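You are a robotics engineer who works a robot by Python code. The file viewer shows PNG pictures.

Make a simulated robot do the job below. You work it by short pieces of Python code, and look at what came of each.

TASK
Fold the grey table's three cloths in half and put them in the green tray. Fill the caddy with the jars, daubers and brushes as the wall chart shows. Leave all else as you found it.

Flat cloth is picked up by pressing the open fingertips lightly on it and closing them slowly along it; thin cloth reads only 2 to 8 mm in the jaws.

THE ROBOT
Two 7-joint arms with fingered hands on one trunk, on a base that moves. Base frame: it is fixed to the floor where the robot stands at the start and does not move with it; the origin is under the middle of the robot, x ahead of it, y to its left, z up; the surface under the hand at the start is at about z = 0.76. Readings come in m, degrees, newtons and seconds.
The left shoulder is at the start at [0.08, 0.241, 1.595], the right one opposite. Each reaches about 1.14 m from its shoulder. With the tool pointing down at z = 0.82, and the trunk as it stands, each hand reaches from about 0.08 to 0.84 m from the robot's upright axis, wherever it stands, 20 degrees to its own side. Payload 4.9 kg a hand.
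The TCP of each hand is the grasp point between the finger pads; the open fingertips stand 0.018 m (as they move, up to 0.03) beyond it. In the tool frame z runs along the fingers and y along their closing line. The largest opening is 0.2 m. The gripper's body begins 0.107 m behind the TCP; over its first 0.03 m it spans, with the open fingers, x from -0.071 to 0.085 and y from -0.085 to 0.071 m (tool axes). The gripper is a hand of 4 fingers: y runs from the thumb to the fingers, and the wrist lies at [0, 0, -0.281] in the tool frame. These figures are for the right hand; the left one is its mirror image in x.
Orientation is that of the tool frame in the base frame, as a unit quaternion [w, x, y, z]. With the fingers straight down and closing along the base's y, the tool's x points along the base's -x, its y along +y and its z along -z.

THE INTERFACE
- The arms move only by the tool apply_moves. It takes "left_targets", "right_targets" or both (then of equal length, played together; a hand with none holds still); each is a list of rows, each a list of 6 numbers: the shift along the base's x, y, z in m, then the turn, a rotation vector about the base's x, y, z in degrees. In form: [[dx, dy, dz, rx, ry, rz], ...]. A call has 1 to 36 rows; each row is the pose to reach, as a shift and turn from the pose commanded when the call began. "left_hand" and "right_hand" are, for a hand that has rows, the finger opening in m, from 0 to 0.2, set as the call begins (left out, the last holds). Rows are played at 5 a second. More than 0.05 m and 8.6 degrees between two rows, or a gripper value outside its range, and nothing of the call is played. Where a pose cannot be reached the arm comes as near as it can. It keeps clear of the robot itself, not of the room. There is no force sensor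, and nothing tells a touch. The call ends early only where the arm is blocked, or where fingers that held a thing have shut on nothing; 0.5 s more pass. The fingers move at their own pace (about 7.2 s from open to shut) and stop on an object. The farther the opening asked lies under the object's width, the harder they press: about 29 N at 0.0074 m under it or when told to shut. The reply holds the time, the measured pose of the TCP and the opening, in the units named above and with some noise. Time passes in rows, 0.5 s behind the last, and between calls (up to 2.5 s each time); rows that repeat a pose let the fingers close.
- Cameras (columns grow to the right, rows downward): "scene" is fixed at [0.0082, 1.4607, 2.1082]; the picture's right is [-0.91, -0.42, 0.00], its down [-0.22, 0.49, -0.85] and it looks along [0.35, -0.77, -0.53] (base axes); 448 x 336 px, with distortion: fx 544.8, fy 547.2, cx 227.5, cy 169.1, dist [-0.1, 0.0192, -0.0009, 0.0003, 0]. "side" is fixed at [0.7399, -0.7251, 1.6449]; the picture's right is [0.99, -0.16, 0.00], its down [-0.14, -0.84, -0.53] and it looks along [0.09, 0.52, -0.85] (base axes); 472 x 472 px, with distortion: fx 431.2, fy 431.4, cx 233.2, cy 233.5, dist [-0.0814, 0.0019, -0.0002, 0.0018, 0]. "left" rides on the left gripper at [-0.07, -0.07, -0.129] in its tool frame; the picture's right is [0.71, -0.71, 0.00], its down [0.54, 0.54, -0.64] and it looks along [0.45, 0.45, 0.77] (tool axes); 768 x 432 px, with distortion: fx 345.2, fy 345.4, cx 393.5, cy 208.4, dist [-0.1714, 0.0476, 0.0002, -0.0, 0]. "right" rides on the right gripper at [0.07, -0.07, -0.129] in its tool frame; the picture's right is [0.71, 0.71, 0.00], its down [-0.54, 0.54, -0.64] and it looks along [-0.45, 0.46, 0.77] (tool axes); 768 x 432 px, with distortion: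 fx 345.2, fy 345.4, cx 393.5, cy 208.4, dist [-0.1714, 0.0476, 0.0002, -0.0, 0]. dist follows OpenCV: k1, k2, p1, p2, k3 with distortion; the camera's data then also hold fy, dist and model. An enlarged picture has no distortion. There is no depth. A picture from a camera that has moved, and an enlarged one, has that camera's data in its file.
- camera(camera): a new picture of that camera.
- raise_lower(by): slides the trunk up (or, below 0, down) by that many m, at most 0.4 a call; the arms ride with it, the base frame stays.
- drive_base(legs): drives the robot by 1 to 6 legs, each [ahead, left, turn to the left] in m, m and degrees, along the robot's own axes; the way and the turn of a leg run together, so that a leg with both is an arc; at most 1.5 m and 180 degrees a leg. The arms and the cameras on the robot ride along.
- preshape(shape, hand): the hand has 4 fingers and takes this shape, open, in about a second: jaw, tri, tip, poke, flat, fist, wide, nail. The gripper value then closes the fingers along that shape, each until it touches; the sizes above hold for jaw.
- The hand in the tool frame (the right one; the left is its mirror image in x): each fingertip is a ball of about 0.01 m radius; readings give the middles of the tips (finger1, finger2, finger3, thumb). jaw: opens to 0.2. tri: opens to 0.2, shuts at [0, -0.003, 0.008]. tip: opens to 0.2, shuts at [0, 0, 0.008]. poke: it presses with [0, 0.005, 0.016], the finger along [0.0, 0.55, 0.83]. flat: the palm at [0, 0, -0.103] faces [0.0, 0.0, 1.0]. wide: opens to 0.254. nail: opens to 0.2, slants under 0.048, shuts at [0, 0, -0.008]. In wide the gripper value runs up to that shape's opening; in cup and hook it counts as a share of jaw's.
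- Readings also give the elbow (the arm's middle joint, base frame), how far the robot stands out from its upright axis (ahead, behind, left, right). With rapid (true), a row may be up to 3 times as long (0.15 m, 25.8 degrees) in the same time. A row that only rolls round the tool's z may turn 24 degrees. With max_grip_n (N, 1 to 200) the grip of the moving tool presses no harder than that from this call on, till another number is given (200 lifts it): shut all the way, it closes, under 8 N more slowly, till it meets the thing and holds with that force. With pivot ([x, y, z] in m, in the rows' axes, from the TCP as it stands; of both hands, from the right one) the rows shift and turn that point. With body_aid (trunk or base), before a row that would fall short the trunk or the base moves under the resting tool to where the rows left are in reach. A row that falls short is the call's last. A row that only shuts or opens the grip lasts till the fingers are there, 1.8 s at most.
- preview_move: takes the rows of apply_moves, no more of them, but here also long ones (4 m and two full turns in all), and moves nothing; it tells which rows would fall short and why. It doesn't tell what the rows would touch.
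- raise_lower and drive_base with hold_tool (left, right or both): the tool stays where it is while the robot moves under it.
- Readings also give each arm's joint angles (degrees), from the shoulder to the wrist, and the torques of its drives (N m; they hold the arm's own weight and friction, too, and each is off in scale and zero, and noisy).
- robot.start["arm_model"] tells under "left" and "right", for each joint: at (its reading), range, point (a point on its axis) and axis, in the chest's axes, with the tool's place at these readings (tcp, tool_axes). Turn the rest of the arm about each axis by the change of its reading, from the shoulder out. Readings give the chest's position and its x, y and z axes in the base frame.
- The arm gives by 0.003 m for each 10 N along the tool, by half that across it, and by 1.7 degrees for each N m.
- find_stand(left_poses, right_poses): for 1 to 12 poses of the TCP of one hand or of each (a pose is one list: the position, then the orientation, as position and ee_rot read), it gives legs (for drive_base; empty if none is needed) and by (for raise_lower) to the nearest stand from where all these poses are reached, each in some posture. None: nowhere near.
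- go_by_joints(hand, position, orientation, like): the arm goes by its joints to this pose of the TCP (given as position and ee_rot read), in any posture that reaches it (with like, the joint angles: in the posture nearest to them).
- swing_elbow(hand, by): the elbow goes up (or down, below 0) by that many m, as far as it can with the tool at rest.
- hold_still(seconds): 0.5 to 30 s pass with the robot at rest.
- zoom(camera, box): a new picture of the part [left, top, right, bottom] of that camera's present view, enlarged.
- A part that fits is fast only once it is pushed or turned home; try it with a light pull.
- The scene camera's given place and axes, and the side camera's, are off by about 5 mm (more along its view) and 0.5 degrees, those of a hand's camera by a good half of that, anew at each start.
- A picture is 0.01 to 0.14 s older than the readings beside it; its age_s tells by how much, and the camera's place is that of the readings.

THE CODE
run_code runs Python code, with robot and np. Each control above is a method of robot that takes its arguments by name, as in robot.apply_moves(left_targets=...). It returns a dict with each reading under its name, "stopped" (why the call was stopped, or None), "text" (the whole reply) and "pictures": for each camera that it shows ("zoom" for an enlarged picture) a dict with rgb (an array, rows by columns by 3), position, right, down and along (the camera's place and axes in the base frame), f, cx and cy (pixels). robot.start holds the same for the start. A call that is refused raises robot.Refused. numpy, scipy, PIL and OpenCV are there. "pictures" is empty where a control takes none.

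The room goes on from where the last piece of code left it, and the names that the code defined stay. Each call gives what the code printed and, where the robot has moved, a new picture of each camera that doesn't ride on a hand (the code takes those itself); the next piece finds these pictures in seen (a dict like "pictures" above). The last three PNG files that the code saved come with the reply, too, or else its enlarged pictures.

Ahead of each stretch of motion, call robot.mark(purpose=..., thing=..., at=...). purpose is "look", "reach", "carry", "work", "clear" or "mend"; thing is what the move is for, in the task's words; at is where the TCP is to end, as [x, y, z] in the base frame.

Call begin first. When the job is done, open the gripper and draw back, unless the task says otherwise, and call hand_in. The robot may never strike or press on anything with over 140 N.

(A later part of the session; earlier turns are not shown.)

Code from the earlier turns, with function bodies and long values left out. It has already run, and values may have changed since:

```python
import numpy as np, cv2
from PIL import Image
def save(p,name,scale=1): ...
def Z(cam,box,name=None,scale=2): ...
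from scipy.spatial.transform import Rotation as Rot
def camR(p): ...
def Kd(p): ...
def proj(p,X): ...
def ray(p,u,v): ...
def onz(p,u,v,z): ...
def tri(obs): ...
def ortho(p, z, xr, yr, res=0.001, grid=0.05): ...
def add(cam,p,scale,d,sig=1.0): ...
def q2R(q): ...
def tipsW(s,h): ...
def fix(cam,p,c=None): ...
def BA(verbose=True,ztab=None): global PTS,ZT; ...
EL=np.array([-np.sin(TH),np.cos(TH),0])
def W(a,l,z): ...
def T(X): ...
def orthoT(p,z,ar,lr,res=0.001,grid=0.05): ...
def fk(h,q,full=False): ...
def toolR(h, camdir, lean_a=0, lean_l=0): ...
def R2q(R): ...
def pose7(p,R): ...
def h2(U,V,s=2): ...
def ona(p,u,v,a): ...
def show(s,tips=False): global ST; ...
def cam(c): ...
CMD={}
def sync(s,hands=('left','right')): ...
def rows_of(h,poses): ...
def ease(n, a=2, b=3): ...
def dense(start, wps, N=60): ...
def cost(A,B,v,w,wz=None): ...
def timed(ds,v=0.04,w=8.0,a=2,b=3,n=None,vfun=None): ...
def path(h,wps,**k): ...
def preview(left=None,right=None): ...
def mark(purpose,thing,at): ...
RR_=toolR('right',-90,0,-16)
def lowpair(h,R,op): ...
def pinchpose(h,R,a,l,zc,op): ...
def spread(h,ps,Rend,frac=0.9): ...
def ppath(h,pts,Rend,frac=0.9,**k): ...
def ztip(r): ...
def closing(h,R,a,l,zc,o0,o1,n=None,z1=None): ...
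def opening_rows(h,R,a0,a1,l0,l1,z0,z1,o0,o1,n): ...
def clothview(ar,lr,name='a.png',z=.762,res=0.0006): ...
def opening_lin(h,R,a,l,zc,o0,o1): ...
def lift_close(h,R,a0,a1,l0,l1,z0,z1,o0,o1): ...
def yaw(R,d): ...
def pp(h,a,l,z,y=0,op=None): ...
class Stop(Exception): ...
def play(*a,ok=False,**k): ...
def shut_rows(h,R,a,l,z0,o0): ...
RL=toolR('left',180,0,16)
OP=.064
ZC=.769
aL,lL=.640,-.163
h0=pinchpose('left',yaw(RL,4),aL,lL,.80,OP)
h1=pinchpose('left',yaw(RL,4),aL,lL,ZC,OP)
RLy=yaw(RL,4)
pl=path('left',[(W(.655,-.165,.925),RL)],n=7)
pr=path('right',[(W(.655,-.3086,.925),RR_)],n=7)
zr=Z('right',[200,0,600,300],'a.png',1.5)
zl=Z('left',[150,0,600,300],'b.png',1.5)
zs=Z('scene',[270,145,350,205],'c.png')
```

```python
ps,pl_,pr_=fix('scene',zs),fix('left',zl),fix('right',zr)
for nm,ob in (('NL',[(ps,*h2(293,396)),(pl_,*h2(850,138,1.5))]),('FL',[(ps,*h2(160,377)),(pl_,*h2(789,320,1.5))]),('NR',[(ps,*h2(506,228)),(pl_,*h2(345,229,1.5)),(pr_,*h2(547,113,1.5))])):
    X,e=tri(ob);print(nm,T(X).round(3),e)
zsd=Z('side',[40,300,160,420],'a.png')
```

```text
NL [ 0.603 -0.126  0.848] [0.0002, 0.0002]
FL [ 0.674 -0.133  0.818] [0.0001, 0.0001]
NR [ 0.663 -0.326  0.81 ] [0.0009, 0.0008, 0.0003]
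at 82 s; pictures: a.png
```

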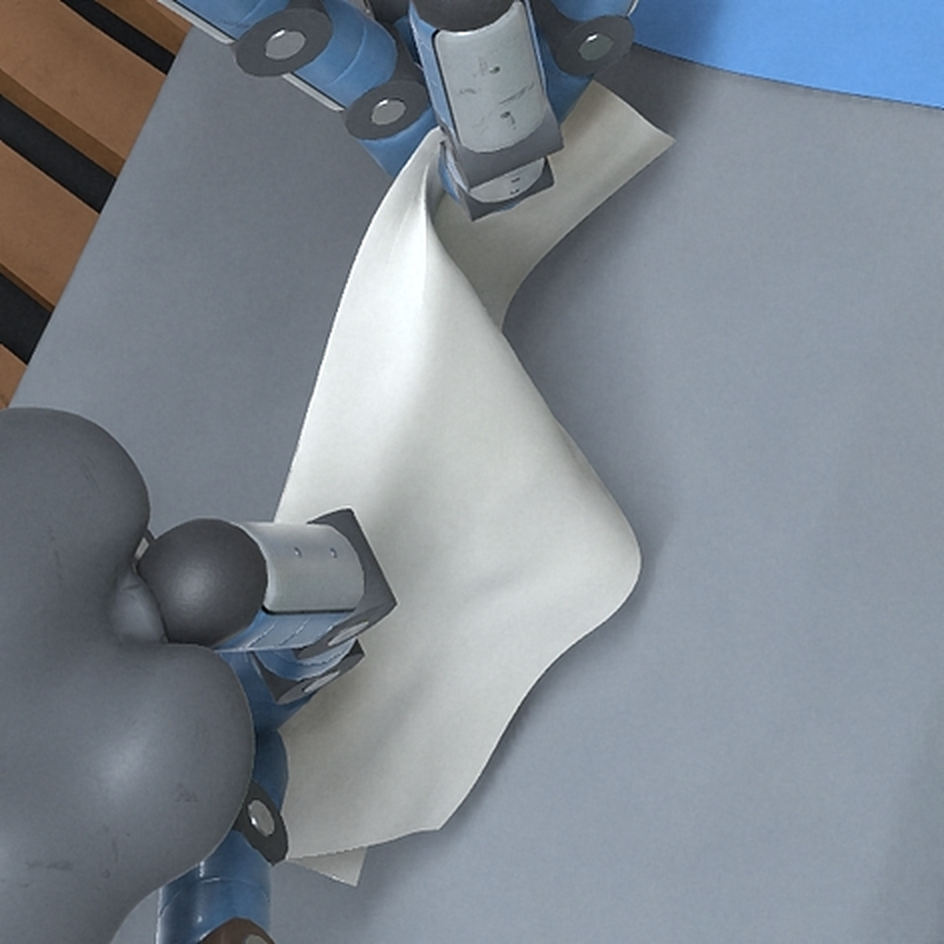

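```python
TIP={h:np.mean(ST[h+'_fingertips'],0)*[0,0,1] for h in ('left','right')}
def pair(a,l,z,psi,d,leanL,leanR=-16,roll=0):
    # pinches d to either side of (a,l,z); psi: turn of the pair; roll: wrists lean toward the pair's ahead direction
    Rz=Rot.from_rotvec([0,0,np.radians(psi)]);c=W(a,l,z);out=[]
    for h,sg,R in (('left',1,toolR('left',180,roll,leanL)),('right',-1,toolR('right',-90,roll,leanR))):
        R=Rz*R;out.append((c+Rz.apply(EL*sg*d)-R.apply(TIP[h]),R))
    return out
def spline(keys,n,a=2,b=3,w=None):
    # keys: rows of parameters; smooth curve through them, timed by weighted arc length
    from scipy.interpolate import PchipInterpolator
    K=np.array(keys,float);w=np.array(w if w is not None else [1,1,1,.005,1,.005,.005,.005][:K.shape[1]])
    c=np.r_[0,np.cumsum(np.linalg.norm(np.diff(K,axis=0)*w,axis=1))]
    return PchipInterpolator(c,K)(ease(n,a,b)*c[-1])
def pairrows(keys,n,**k):
    P=[pair(*r) for r in spline(keys,n,**k)]
    return [p[0] for p in P],[p[1] for p in P]
def steps(h,ps):
    q=[CMD[h]]+ps
    return round(max(np.linalg.norm(q[i+1][0]-q[i][0]) for i in range(len(ps))),3),round(max(np.degrees((q[i+1][1]*q[i][1].inv()).magnitude()) for i in range(len(ps))),1)
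k0=(.655,-.237,.918,0,.070,16)
print([(T(p[0]-CMD[h][0])*1000).round(1) for p,h in zip(pair(*k0),('left','right'))])
pl,pr=pairrows([k0,(.80,-.16,.93,-45,.073,7),(.943,-.11,.915,-90,.076,-4)],18)
print(steps('left',pl),steps('right',pr));preview(pl,pr)
pl2,pr2=pairrows([(.943,-.11,.915,-90,.076,-4),(.943,-.15,.88,-90,.076,-4),(.943,-.235,.835,-90,.076,-4),(.943,-.292,.781,-90,.076,-4)],12)
preview(pl+pl2,pr+pr2)
```

```text
[array([0. , 0.9, 3. ]), array([ 0. ,  0.5, -3.1])]
(np.float64(0.028), np.float64(6.1)) (np.float64(0.022), np.float64(5.9))
every row is in reach
left fingertips at the last pose, as now bent (base frame): [[0.894, -0.491, 0.913], [0.883, -0.506, 0.914], [0.899, -0.513, 0.917], [0.907, -0.494, 0.917]]
right fingertips at the last pose, as now bent (base frame): [[0.752, -0.429, 0.914], [0.767, -0.434, 0.917], [0.757, -0.449, 0.917], [0.744, -0.445, 0.912]]
every row is in reach
left fingertips at the last pose, as now bent (base frame): [[0.823, -0.659, 0.779], [0.811, -0.674, 0.78], [0.828, -0.68, 0.783], [0.836, -0.662, 0.783]]
right fingertips at the last pose, as now bent (base frame): [[0.681, -0.597, 0.78], [0.696, -0.601, 0.783], [0.686, -0.616, 0.783], [0.673, -0.612, 0.778]]
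at 82 s; pictures: scene, side
```

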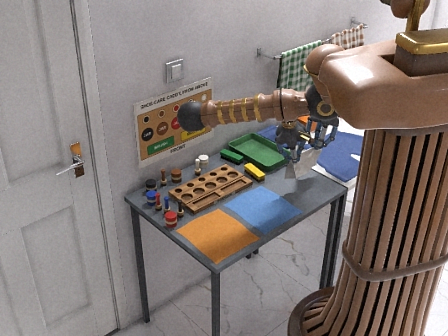

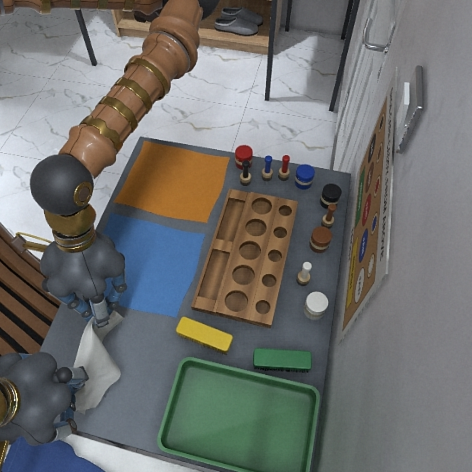

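```python
mark('carry','white cloth',pl[-1][0])
s=play(pl,pr,tips=True)
zsd=Z('side',[150,270,352,472],'a.png');zs=Z('scene',[205,105,305,180],'c.png');Lx=cam('left');save(Lx,'l.png',1.5)
```

```text
t 86.3 stopped None
left T [ 1.0175 -0.1095  0.925 ] open 0.0007 q [49.4, 89.4, -109.4, 87.6, 86.4, -69.0, -70.5] elb [0.78 0.22 1.35]
   tips [[-0.0082, -0.0026, 0.0121], [0.0032, 0.0132, 0.0102], [0.0137, -0.0001, 0.0097], [-0.0005, -0.0125, 0.0082]] 
   tq [1.15, 36.31, 15.67, -3.18, -1.91, 1.19, -0.1] tipz [0.9127 0.9143 0.9159 0.9174]
right T [ 0.8685 -0.1094  0.9195] open 0.0182 q [-8.4, 58.8, -73.5, 82.5, 42.2, -91.2, 12.0] elb [ 0.54 -0.44  1.14]
   tips [[0.0095, 0.0023, 0.0037], [-0.0002, 0.0117, 0.0052], [-0.0094, -0.0007, 0.0038], [-0.0001, -0.011, 0.0041]] 
   tq [-0.65, 43.25, 9.73, 10.86, 1.49, -0.91, 0.26] tipz [0.9145 0.9168 0.9176 0.9134]
  err left [-0.8  0.5 -0.4] [ 0.11  0.36 -0.04]
  err right [2.6 0.6 0.6] [-0.11 -0.25 -0.04]
at 87 s; pictures: scene, side, a.png, c.png, l.png
```

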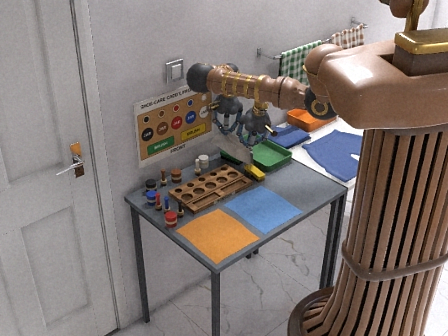

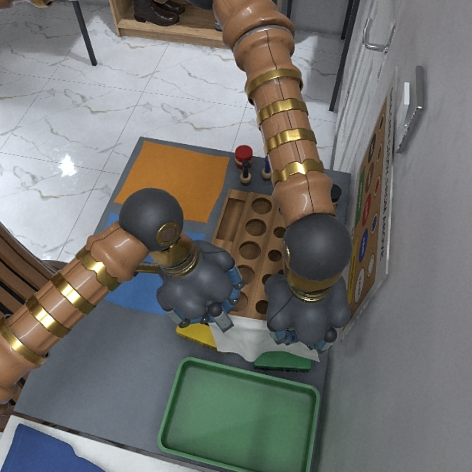

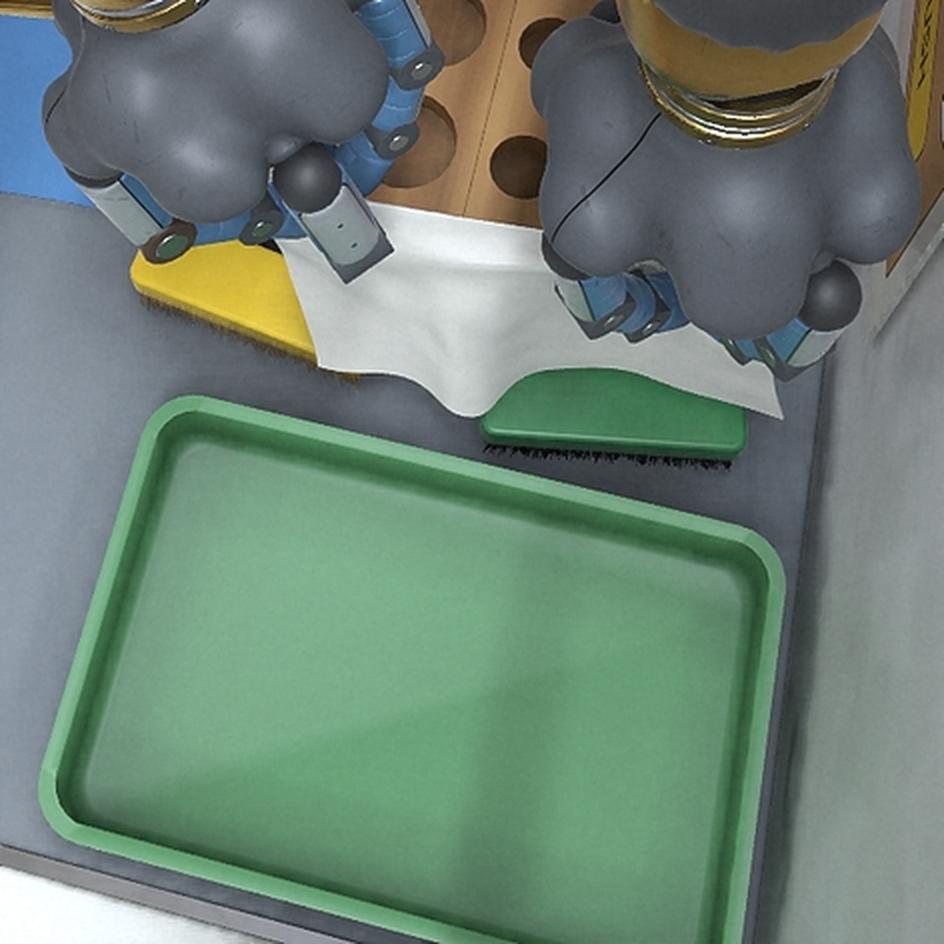

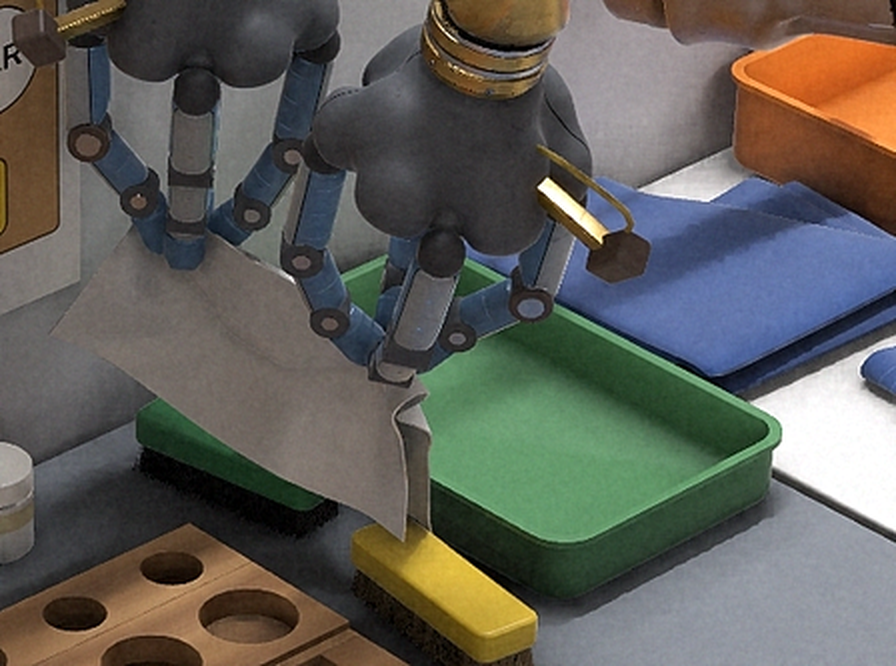

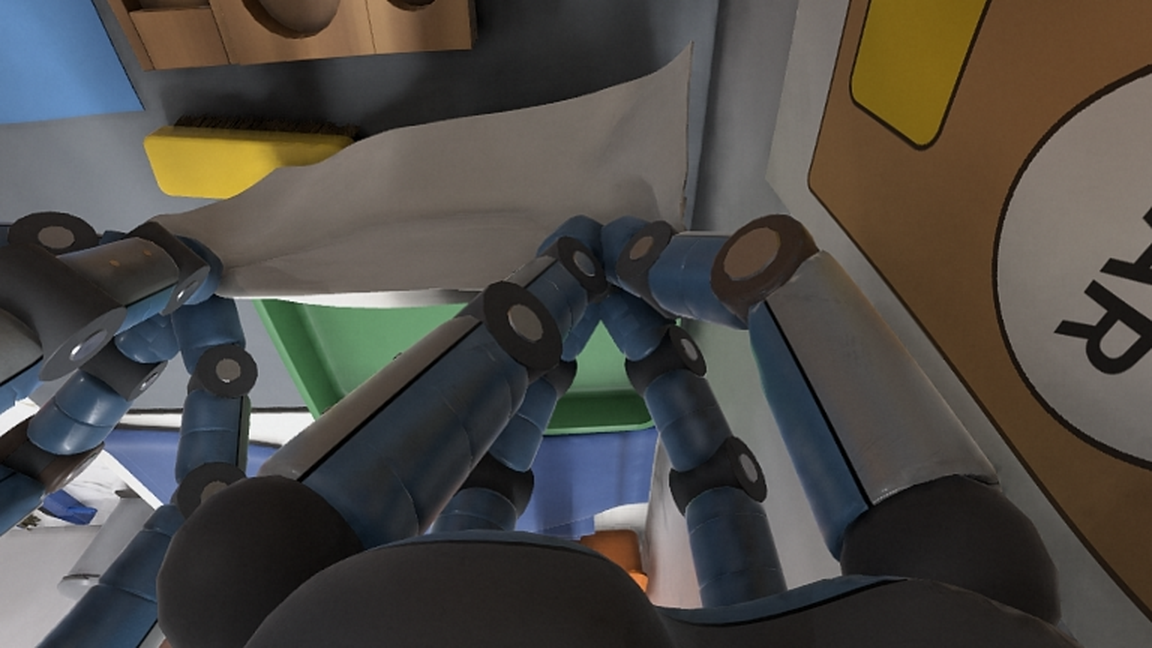

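```python
ps,pl_,pd=fix('scene',zs),fix('left',Lx),fix('side',zsd)
X,e=tri([(ps,*h2(49,333)),(pl_,*h2(693,42,1.5))]);print('NL',T(X).round(3),e)
print('FL',T(onz(pd,*h2(783,418),.825)).round(3),'FR',T(onz(pd,*h2(319,367),.805)).round(3),'flute',T(onz(pd,*h2(470,416),.815)).round(3))
for z in (.80,.81): print('NR',T(onz(ps,*h2(405,541),z)).round(3),T(onz(ps,*h2(432,530),z)).round(3))
```

```text
NL [ 1.055 -0.048  0.864] [0.0001, 0.0001]
FL [ 1.069 -0.131  0.825] FR [ 0.873 -0.149  0.805] flute [ 0.941 -0.157  0.815]
NR [ 0.863 -0.118  0.8  ] [ 0.862 -0.135  0.8  ]
NR [ 0.852 -0.106  0.81 ] [ 0.851 -0.124  0.81 ]
at 87 s; pictures: none, as the robot has not moved
```

```python
A0=.931
pl,pr=pairrows([(.943,-.11,.915,-90,.076,-4),(.934,-.122,.885,-90,.076,-4),(A0,-.165,.866,-90,.076,-4),(A0,-.24,.828,-90,.076,-4),(A0,-.291,.783,-90,.076,-4)],15,b=4)
print(steps('left',pl),steps('right',pr))
mark('carry','white cloth',pl[-1][0])
s=play(pl,pr,tips=True)
zsd=Z('side',[150,300,322,472],'a.png');zs=Z('scene',[225,115,305,175],'c.png');Lx=cam('left');save(Lx,'l.png',1.5)
```

```text
(np.float64(0.021), np.float64(0.0)) (np.float64(0.021), np.float64(0.0))
t 90.0 stopped None
left T [ 1.0052 -0.2909  0.7929] open 0.0007 q [25.5, 77.2, -111.2, 63.5, 83.4, -63.9, -67.4] elb [0.79 0.04 1.25]
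   tips [[-0.0082, -0.0026, 0.0121], [0.0032, 0.0132, 0.0102], [0.0137, -0.0001, 0.0097], [-0.0005, -0.0125, 0.0082]] 
   tq [2.7, 39.9, 11.99, -2.84, -1.81, 1.09, -0.1] tipz [0.7806 0.7822 0.7838 0.7853]
right T [ 0.8563 -0.2905  0.7878] open 0.0182 q [13.5, 49.4, -83.3, 84.5, 37.3, -79.5, -0.9] elb [ 0.45 -0.55  1.08]
   tips [[0.0095, 0.0023, 0.0037], [-0.0002, 0.0117, 0.0052], [-0.0094, -0.0007, 0.0038], [-0.0001, -0.011, 0.0041]] 
   tq [-1.01, 35.48, 8.42, 10.31, 1.29, -1.52, 0.16] tipz [0.7828 0.7851 0.7859 0.7817]
  err left [-1.1  0.1 -0.5] [0.11 0.36 0.02]
  err right [2.4 0.5 0.9] [-0.11 -0.25 -0.04]
at 90 s; pictures: scene, side, a.png, c.png, l.png
```

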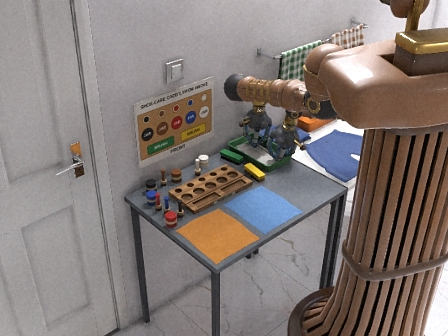

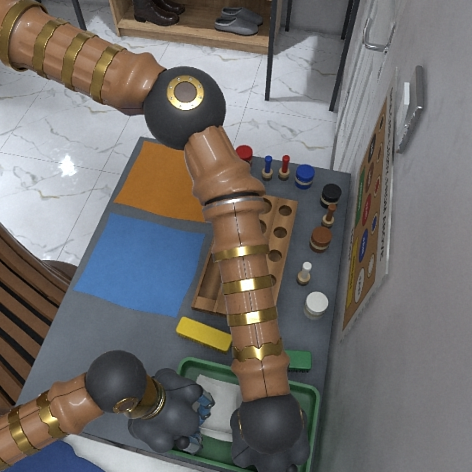

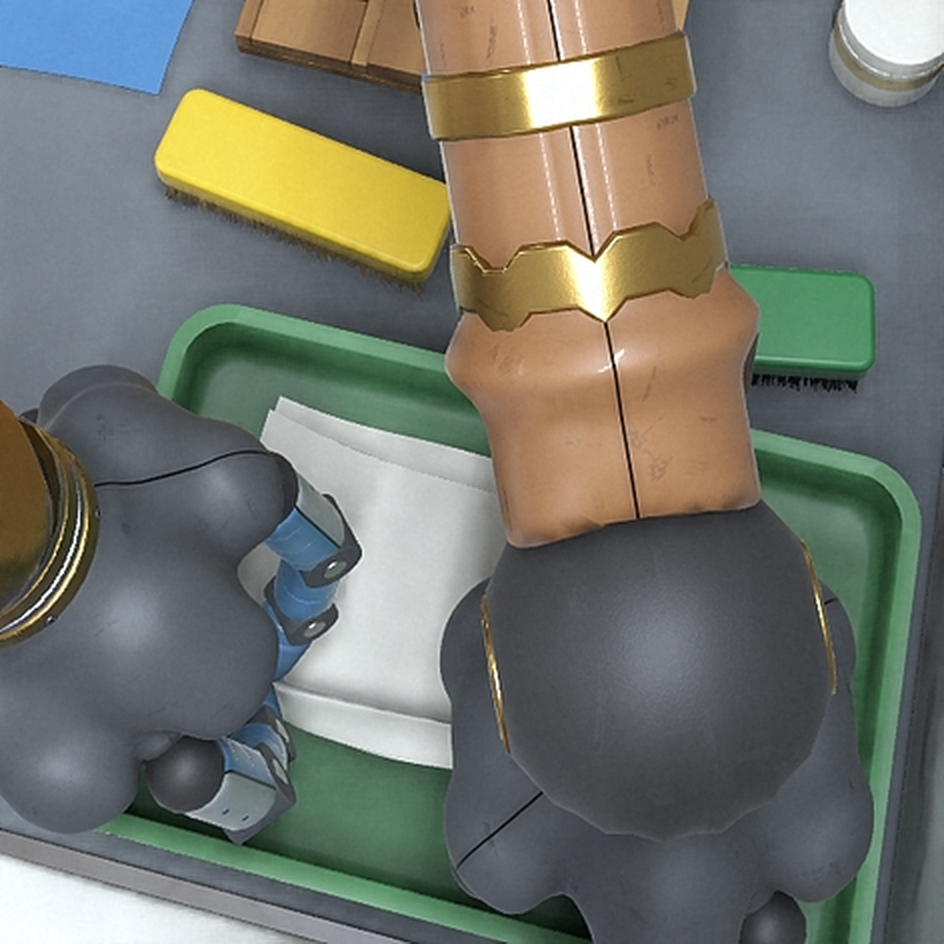

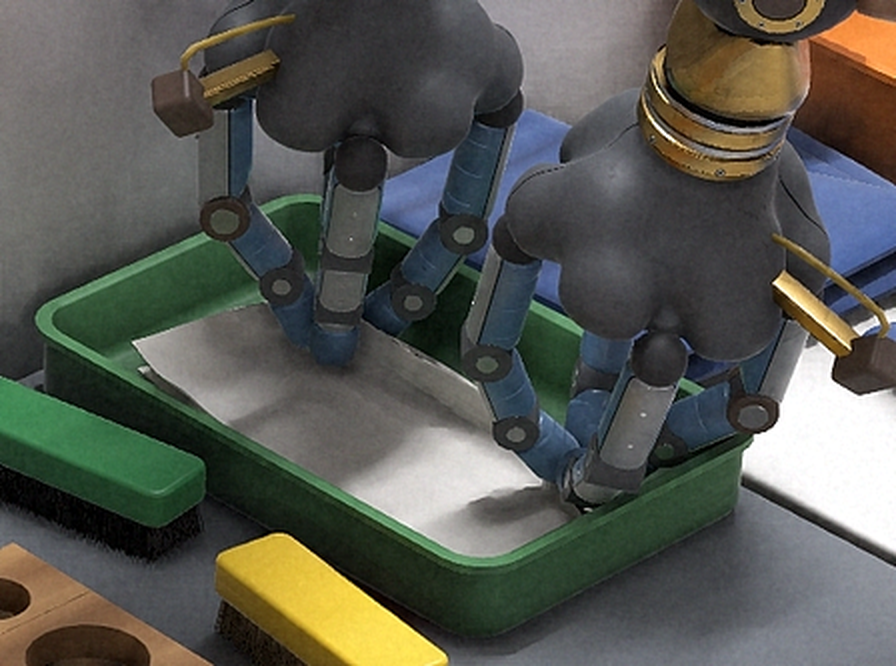

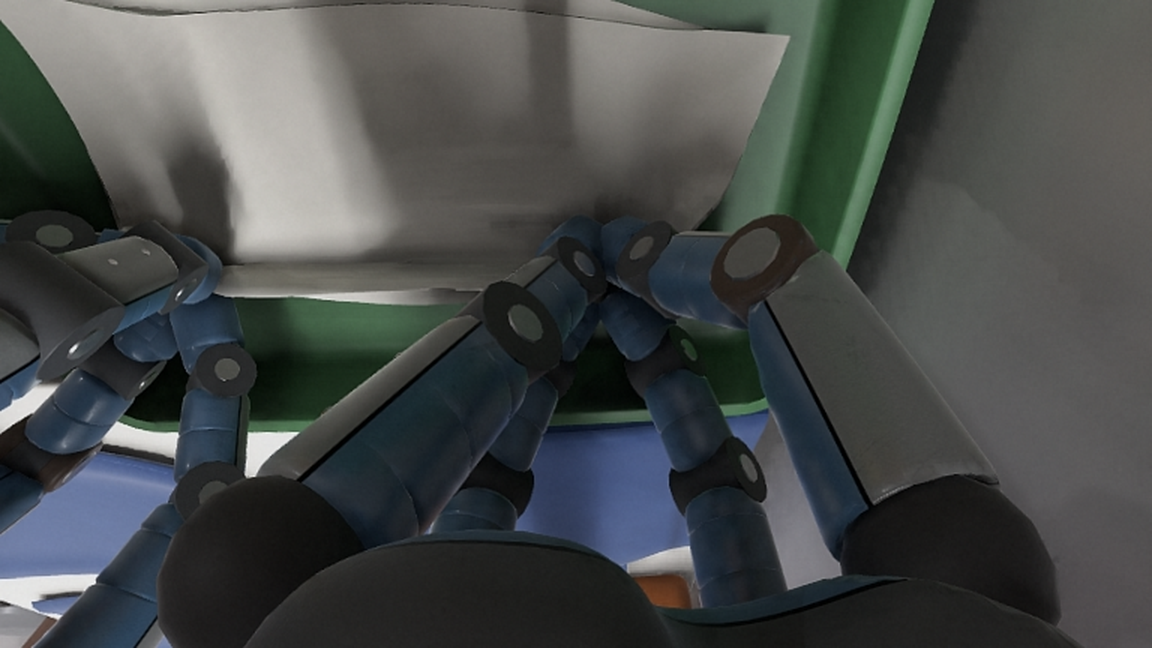

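```python
def shifted(h,da,dl,dz): return (CMD[h][0]+W(da,dl,dz),CMD[h][1])
def release_rows():
    L=[(0,0,.000),(-.001,0,.000),(-.002,0,.001),(-.002,0,.002),(-.002,0,.003),(-.002,-.002,.006),(-.002,-.007,.013),(-.002,-.014,.024),(-.003,-.02,.04),(-.005,-.022,.06)]
    Rr=[(.001,0,.000),(.003,0,.001),(.006,0,.002),(.008,0,.003),(.008,0,.004),(.008,-.002,.007),(.008,-.007,.014),(.007,-.014,.025),(.004,-.02,.041),(0,-.022,.061)]
    return [shifted('left',*r) for r in L],[shifted('right',*r) for r in Rr]
pl,pr=release_rows()
mark('clear','white cloth',pl[-1][0])
s=play(pl,pr,lh=.034,rh=.034,tips=True)
Lx=cam('left');save(Lx,'l.png',1.5);Rx=cam('right');save(Rx,'r.png',1.5);zs=Z('scene',[225,115,305,175],'c.png')
```

```text
t 93.7 stopped None
left T [ 1.0009 -0.3132  0.853 ] open 0.0347 q [25.3, 81.7, -109.3, 67.7, 85.2, -67.4, -64.3] elb [0.8  0.03 1.29]
   tips [[-0.0267, 0.0001, 0.0082], [0.0004, 0.0258, 0.0088], [0.0265, 0.0006, 0.0085], [-0.0003, -0.0259, 0.0075]] 
   tq [-0.62, 35.5, 12.77, -0.43, -0.09, 0.14, -0.12] tipz [0.8435 0.843  0.8458 0.8468]
right T [ 0.8541 -0.3128  0.8485] open 0.0329 q [16.3, 52.0, -81.0, 90.5, 40.4, -85.7, -1.7] elb [ 0.45 -0.57  1.09]
   tips [[0.0264, -0.0004, 0.0083], [0.0003, 0.0267, 0.0083], [-0.0273, 0.0, 0.0079], [-0.0004, -0.0268, 0.0087]] 
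   tq [-0.06, 42.54, 11.45, 11.0, -0.3, 0.33, 0.13] tipz [0.8353 0.8457 0.8463 0.835 ]
  err left [-0.3 -0.2 -0.4] [0.03 0.02 0.27]
  err right [0.3 0.2 0.6] [-0.07 -0.03 -0.03]
at 94 s; pictures: scene, side, l.png, r.png, c.png
```

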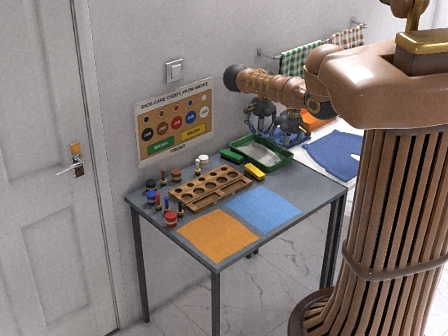

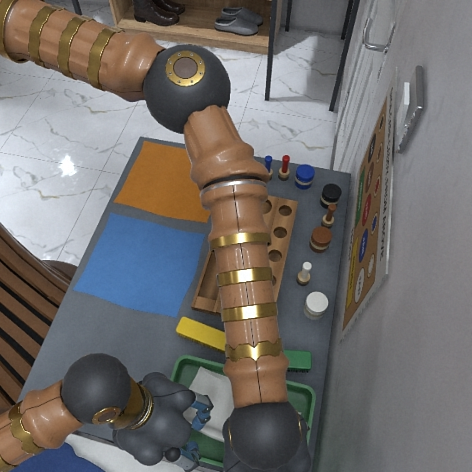

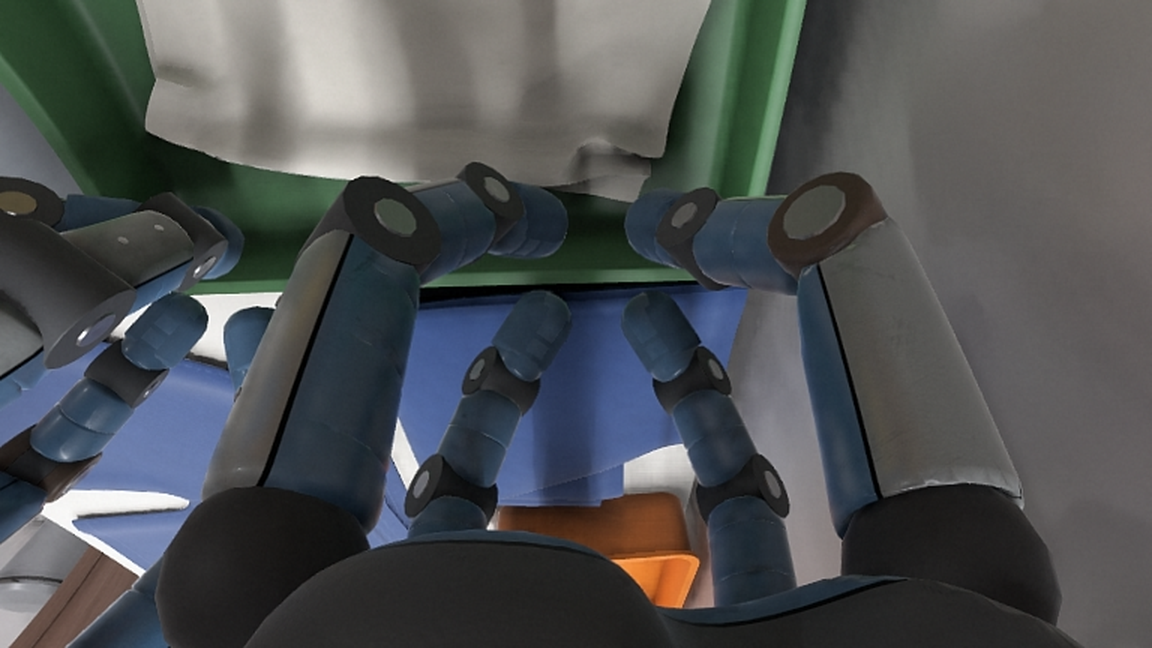

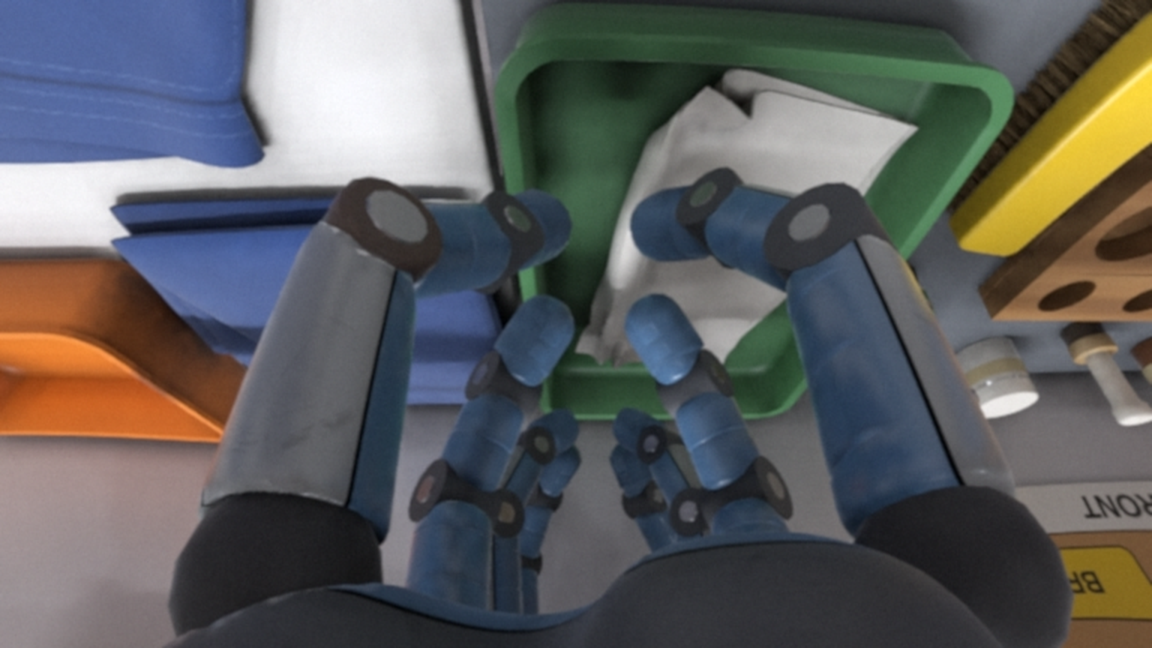

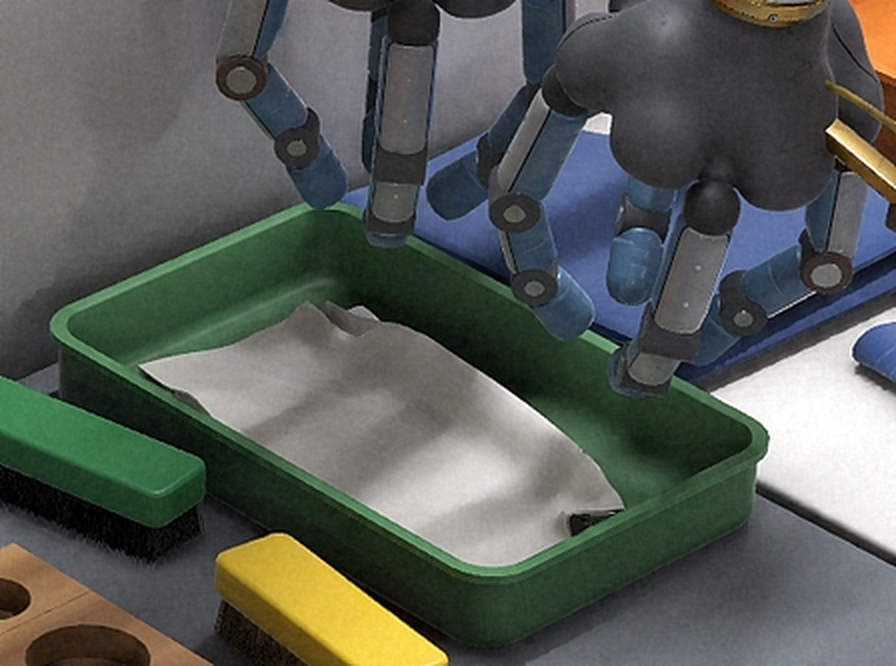

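```python
V=clothview((0.79,1.10),(-0.38,-0.14),z=.768,res=0.0005)
ims=[orthoT(V[i],.799,(0.79,1.10),(-0.38,-0.14),0.0005,0.05) for i in (0,1)]
Image.fromarray(np.hstack(ims)).save('b.png')
```

```text
at 94 s; pictures: a.png, b.png
```

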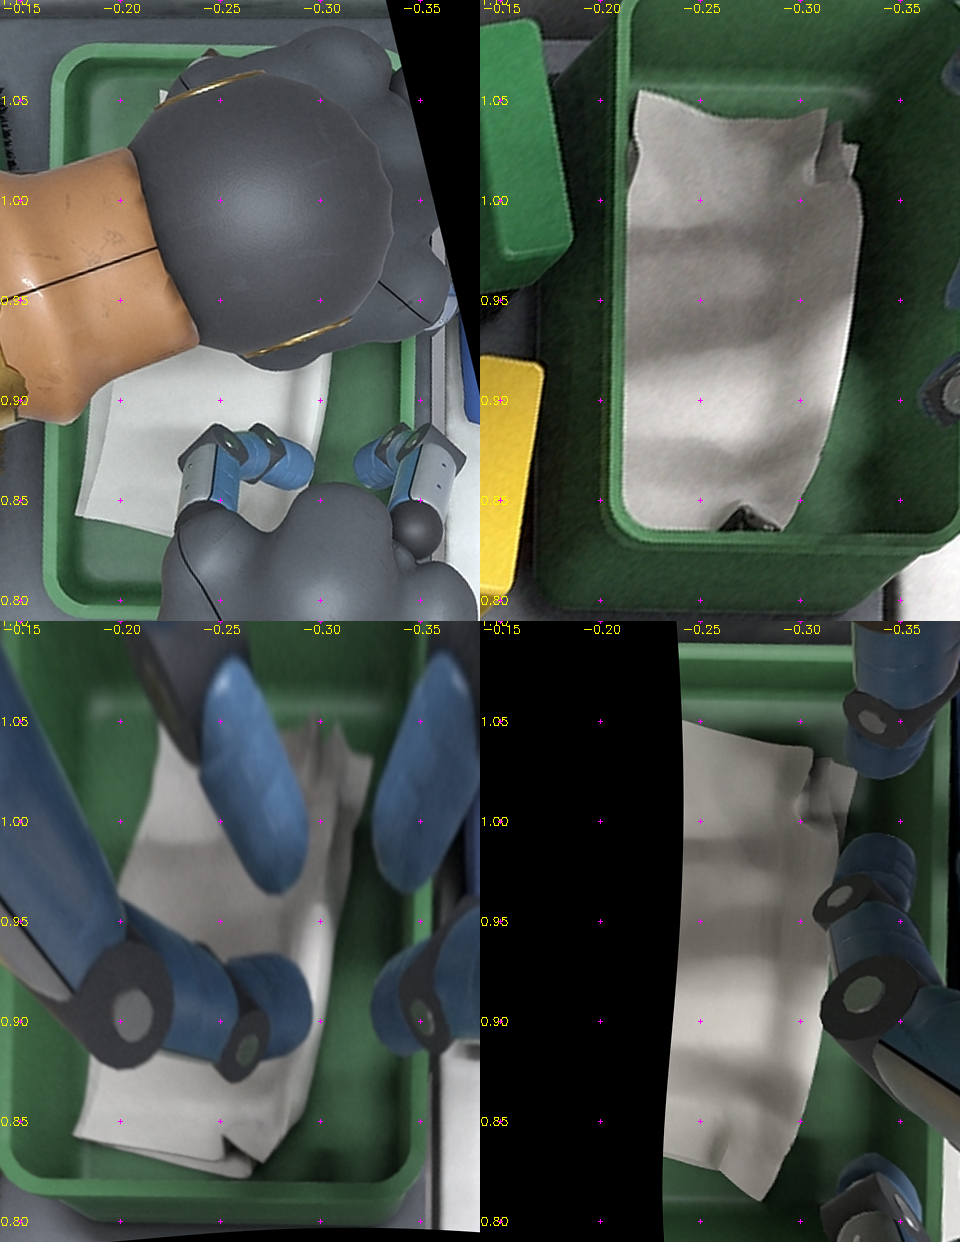

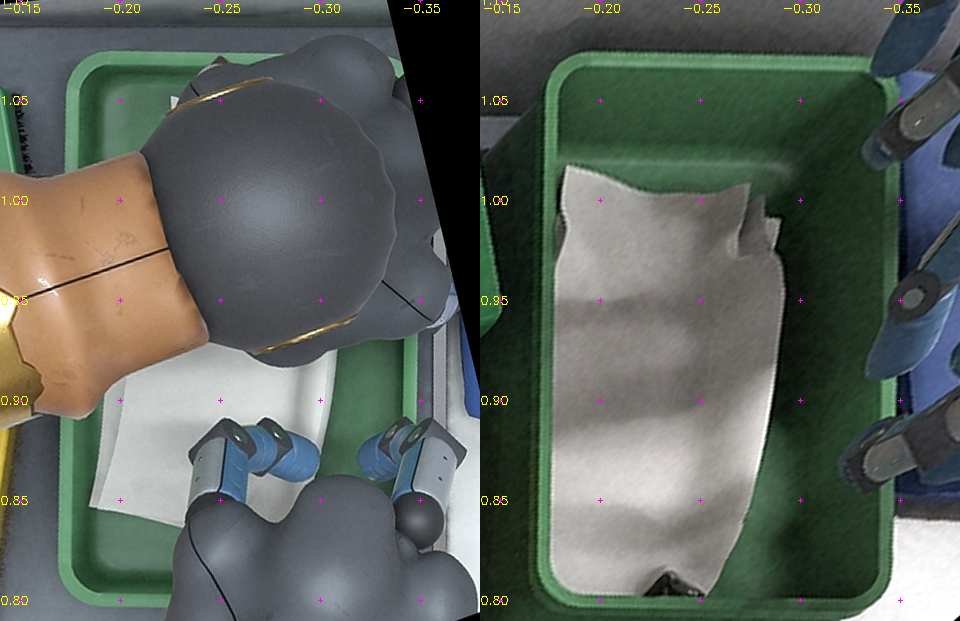

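```python
TIP={h:np.array([0,0,.008]) for h in ('left','right')}
BETA=25;OP=.09
RL=toolR('left',180,0,BETA);RR_=toolR('right',-90,0,-BETA)
def pairparams():
    tl_=CMD['left'][0]+CMD['left'][1].apply(TIP['left']);tr_=CMD['right'][0]+CMD['right'][1].apply(TIP['right'])
    c=T((tl_+tr_)/2);v=T(tl_-tr_)
    return c,np.degrees(np.arctan2(-v[0],v[1])),np.linalg.norm(v[:2])/2,v[2]
def blend_ends(h,ps,p_first,p_last):
    # remove the small offsets at both ends smoothly
    n=len(ps);d0=CMD[h][0]-p_first[0];d1=p_last[0]-ps[-1][0]
    return [(p+d0*(1-(i+1)/n)+d1*(i+1)/n,R) for i,(p,R) in enumerate(ps)]
c,psi,d,dz=pairparams();print(c,psi,d,dz)
k0=(c[0],c[1],c[2],-90,d,-4,-16)
hl=pinchpose('left',RL,.643,.116,.797,OP);hr=pinchpose('right',RR_,.638,-.069,.797,OP)
print(T(hl[0]),T(hr[0]))
pl,pr=pairrows([k0,(.86,-.25,.88,-72,.076,4,-18),(.70,-.04,.875,-15,.066,21,-24),(.6405,.0235,.8135,0,.057,BETA,-BETA)],20,b=4)
P0=pair(*k0)
pl=blend_ends('left',pl,P0[0],hl);pr=blend_ends('right',pr,P0[1],hr)
print(steps('left',pl),steps('right',pr));r=preview(pl,pr)
assert 'every row is in reach' in r['text']
mark('reach','blue cloth',pl[-1][0])
s=play(pl,pr,lh=OP,rh=OP,tips=True)
V=clothview((0.49,0.80),(-0.13,0.17))
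zT3=Z('side',[152,300,324,472],'b.png');save(V[0],'c.png',2)
```

```text
[ 0.92895723 -0.313       0.8428106 ] -90.00000000000004 0.07287535392071626 0.005167105877181388
[0.643      0.08413385 0.82068646] [ 0.638      -0.03713385  0.82068646]
(np.float64(0.034), np.float64(6.2)) (np.float64(0.029), np.float64(6.0))
every row is in reach
left fingertips at the last pose, as now bent (base frame): [[0.599, -0.185, 0.822], [0.634, -0.199, 0.821], [0.647, -0.168, 0.806], [0.613, -0.154, 0.806]]
right fingertips at the last pose, as now bent (base frame): [[0.55, -0.289, 0.806], [0.564, -0.257, 0.822], [0.599, -0.272, 0.822], [0.585, -0.303, 0.805]]
t 98.2 stopped None
left T [0.6434 0.0844 0.8206] open 0.0914 q [102.5, 88.1, -138.7, 132.3, 67.3, -35.6, 11.0] elb [0.48 0.5  1.32]
   tips [[-0.0547, 0.0004, 0.0077], [-0.0002, 0.0549, 0.0086], [0.0536, -0.0005, 0.0078], [-0.0005, -0.0555, 0.0088]] 
   tq [-0.5, 22.01, 8.22, 6.27, 0.38, 0.78, -0.1] tipz [0.8302 0.8292 0.7973 0.7963]
right T [ 0.6382 -0.0366  0.8209] open 0.0887 q [9.9, 53.0, -98.2, 103.3, 60.9, -68.1, -65.9] elb [ 0.47 -0.54  1.09]
   tips [[0.0538, 0.0013, 0.0081], [0.0002, 0.055, 0.0078], [-0.0548, 0.0009, 0.0075], [0.0002, -0.055, 0.0083]] 
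   tq [0.12, 33.56, 12.13, 10.34, 0.53, 0.89, 0.1] tipz [0.798  0.8303 0.8306 0.7968]
  err left [ 0.4  0.3 -0.1] [-0.03  0.14  0.06]
  err right [0.2 0.5 0.2] [-0.07  0.2   0.14]
at 98 s; pictures: scene, side, a.png, b.png, c.png
```

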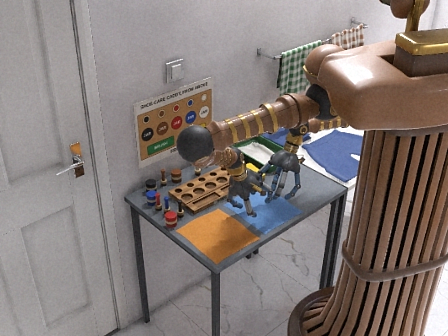

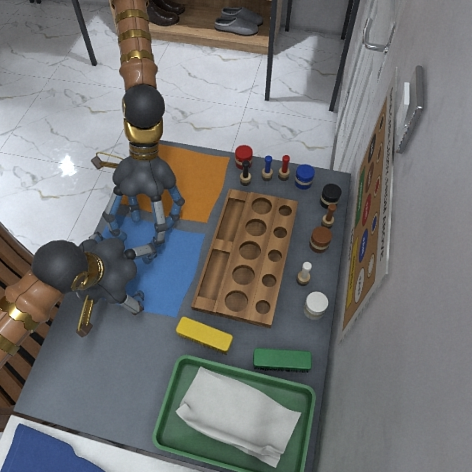

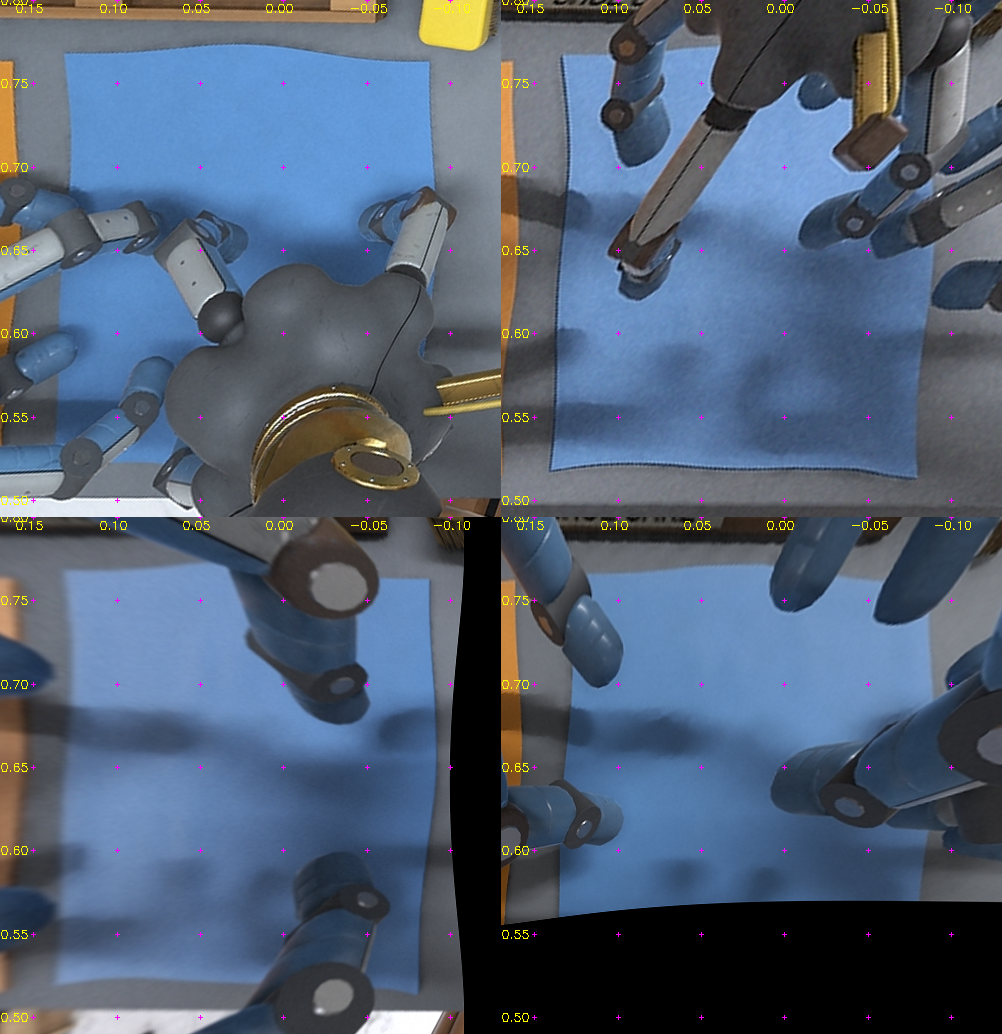

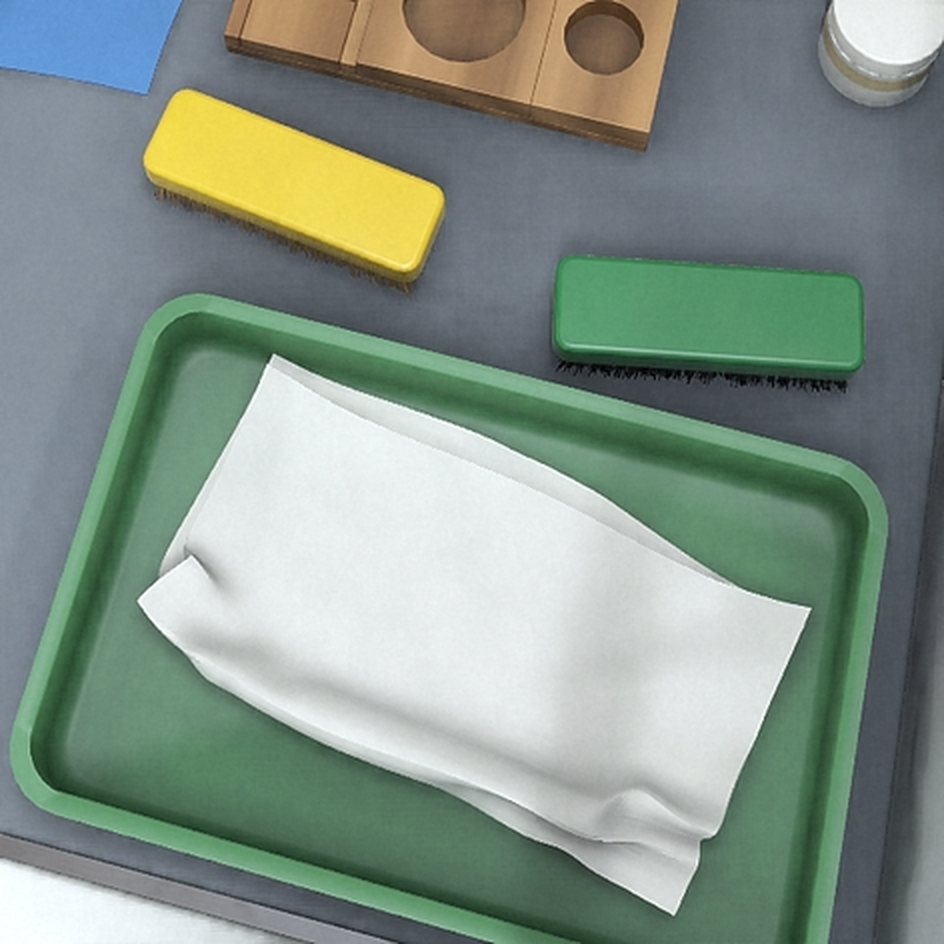

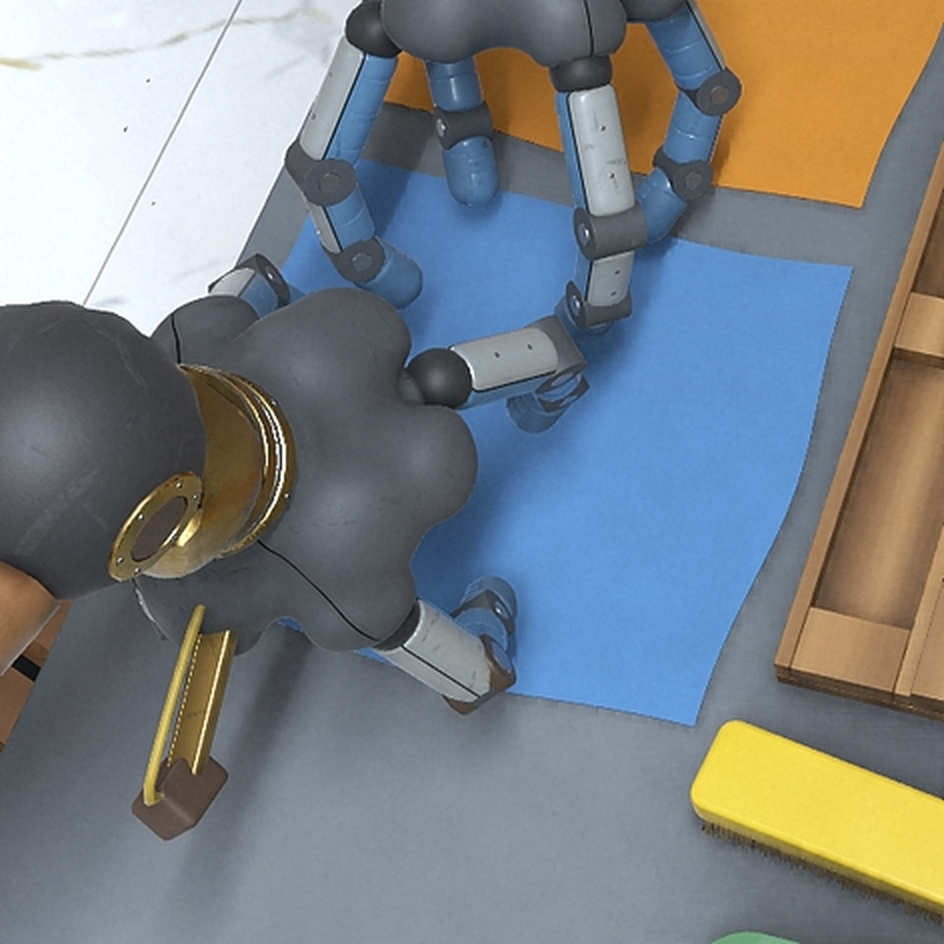

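```python
def gather_rows(h,R,a,l,op):
    n=int(round((op-.010)/.029/.2));rows=[]
    for i in range(n):
        o=op+(.010-op)*(i+1)/n
        rows.append(pinchpose(h,R,a,l,np.interp(o,[.01,.04,op],[.7655,.7658,.769]),o))
    return rows+[pinchpose(h,R,a,l,z,.010) for z in (.7655,.7675,.770)]
def pinch_cloth(name,aL,lL,aR,lR):
    hl=pinchpose('left',RL,aL,lL,.769,OP);hr=pinchpose('right',RR_,aR,lR,.769,OP)
    mark('reach',name,hl[0])
    play(path('left',[hl],n=4,a=1,b=3),path('right',[hr],n=4,a=1,b=3),tips=True)
    pl=gather_rows('left',RL,aL,lL,OP);pr=gather_rows('right',RR_,aR,lR,OP)
    mark('work',name,pl[-1][0])
    return play(pl,pr,lh=0,rh=0,tips=True,ok=True)
s=pinch_cloth('blue cloth',.6435,.113,.639,-.068)
V=clothview((0.49,0.80),(-0.13,0.17))
Z('right',[250,30,550,260],'r.png',1.5);Z('scene',[218,180,308,240],'c.png')
```

```text
t 99.4 stopped None
left T [0.6435 0.0821 0.7949] open 0.0904 q [101.7, 85.1, -140.1, 129.6, 65.1, -35.9, 11.4] elb [0.48 0.49 1.3 ]
   tips [[-0.0547, 0.0004, 0.0077], [-0.0002, 0.0549, 0.0086], [0.0546, 0.0013, 0.0079], [-0.0002, -0.0541, 0.0083]] 
   tq [-0.02, 21.71, 7.09, 4.77, -0.16, 0.65, -0.24] tipz [0.8044 0.803  0.7717 0.7717]
right T [ 0.6399 -0.0359  0.7954] open 0.0895 q [9.6, 51.5, -99.3, 100.8, 59.4, -66.2, -67.6] elb [ 0.46 -0.53  1.08]
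   tips [[0.0539, 0.0009, 0.0082], [0.0002, 0.055, 0.0078], [-0.0548, 0.0009, 0.0075], [-0.0002, -0.0539, 0.0077]] 
   tq [-0.82, 30.46, 8.36, 7.91, 0.94, -0.2, 0.29] tipz [0.772  0.8043 0.8053 0.7728]
  err left [-0.   1.   2.2] [0.37 0.41 0.09]
  err right [0.9 0.2 2.7] [-0.26 -0.37  0.24]
t 103.3 stopped None
left T [0.6428 0.1084 0.7839] open 0.0 q [102.4, 86.8, -142.1, 127.2, 69.1, -32.4, 5.5] elb [0.48 0.5  1.31]
   tips [[-0.0103, 0.0007, 0.0132], [0.0018, 0.0112, 0.0129], [0.0163, 0.0023, 0.0097], [0.0005, -0.0099, 0.0095]] 
   tq [-0.75, 20.73, 7.01, 5.45, 0.1, 1.03, -0.06] tipz [0.7752 0.7749 0.7709 0.7722]
right T [ 0.6398 -0.0615  0.7838] open 0.0 q [13.5, 51.0, -101.2, 101.1, 60.0, -65.5, -70.3] elb [ 0.45 -0.55  1.08]
   tips [[0.0125, 0.0029, 0.009], [0.0007, 0.0078, 0.0122], [-0.0094, -0.0008, 0.0098], [0.0003, -0.0111, 0.0081]] 
   tq [0.08, 30.04, 9.63, 10.27, 0.64, 0.4, 0.15] tipz [0.7728 0.7749 0.7775 0.7731]
  err left [-0.7  1.6  2.2] [0.18 0.26 0.01]
  err right [0.8 0.3 2.1] [-0.1   0.05  0.1 ]
at 104 s; pictures: scene, side, a.png, r.png, c.png
```

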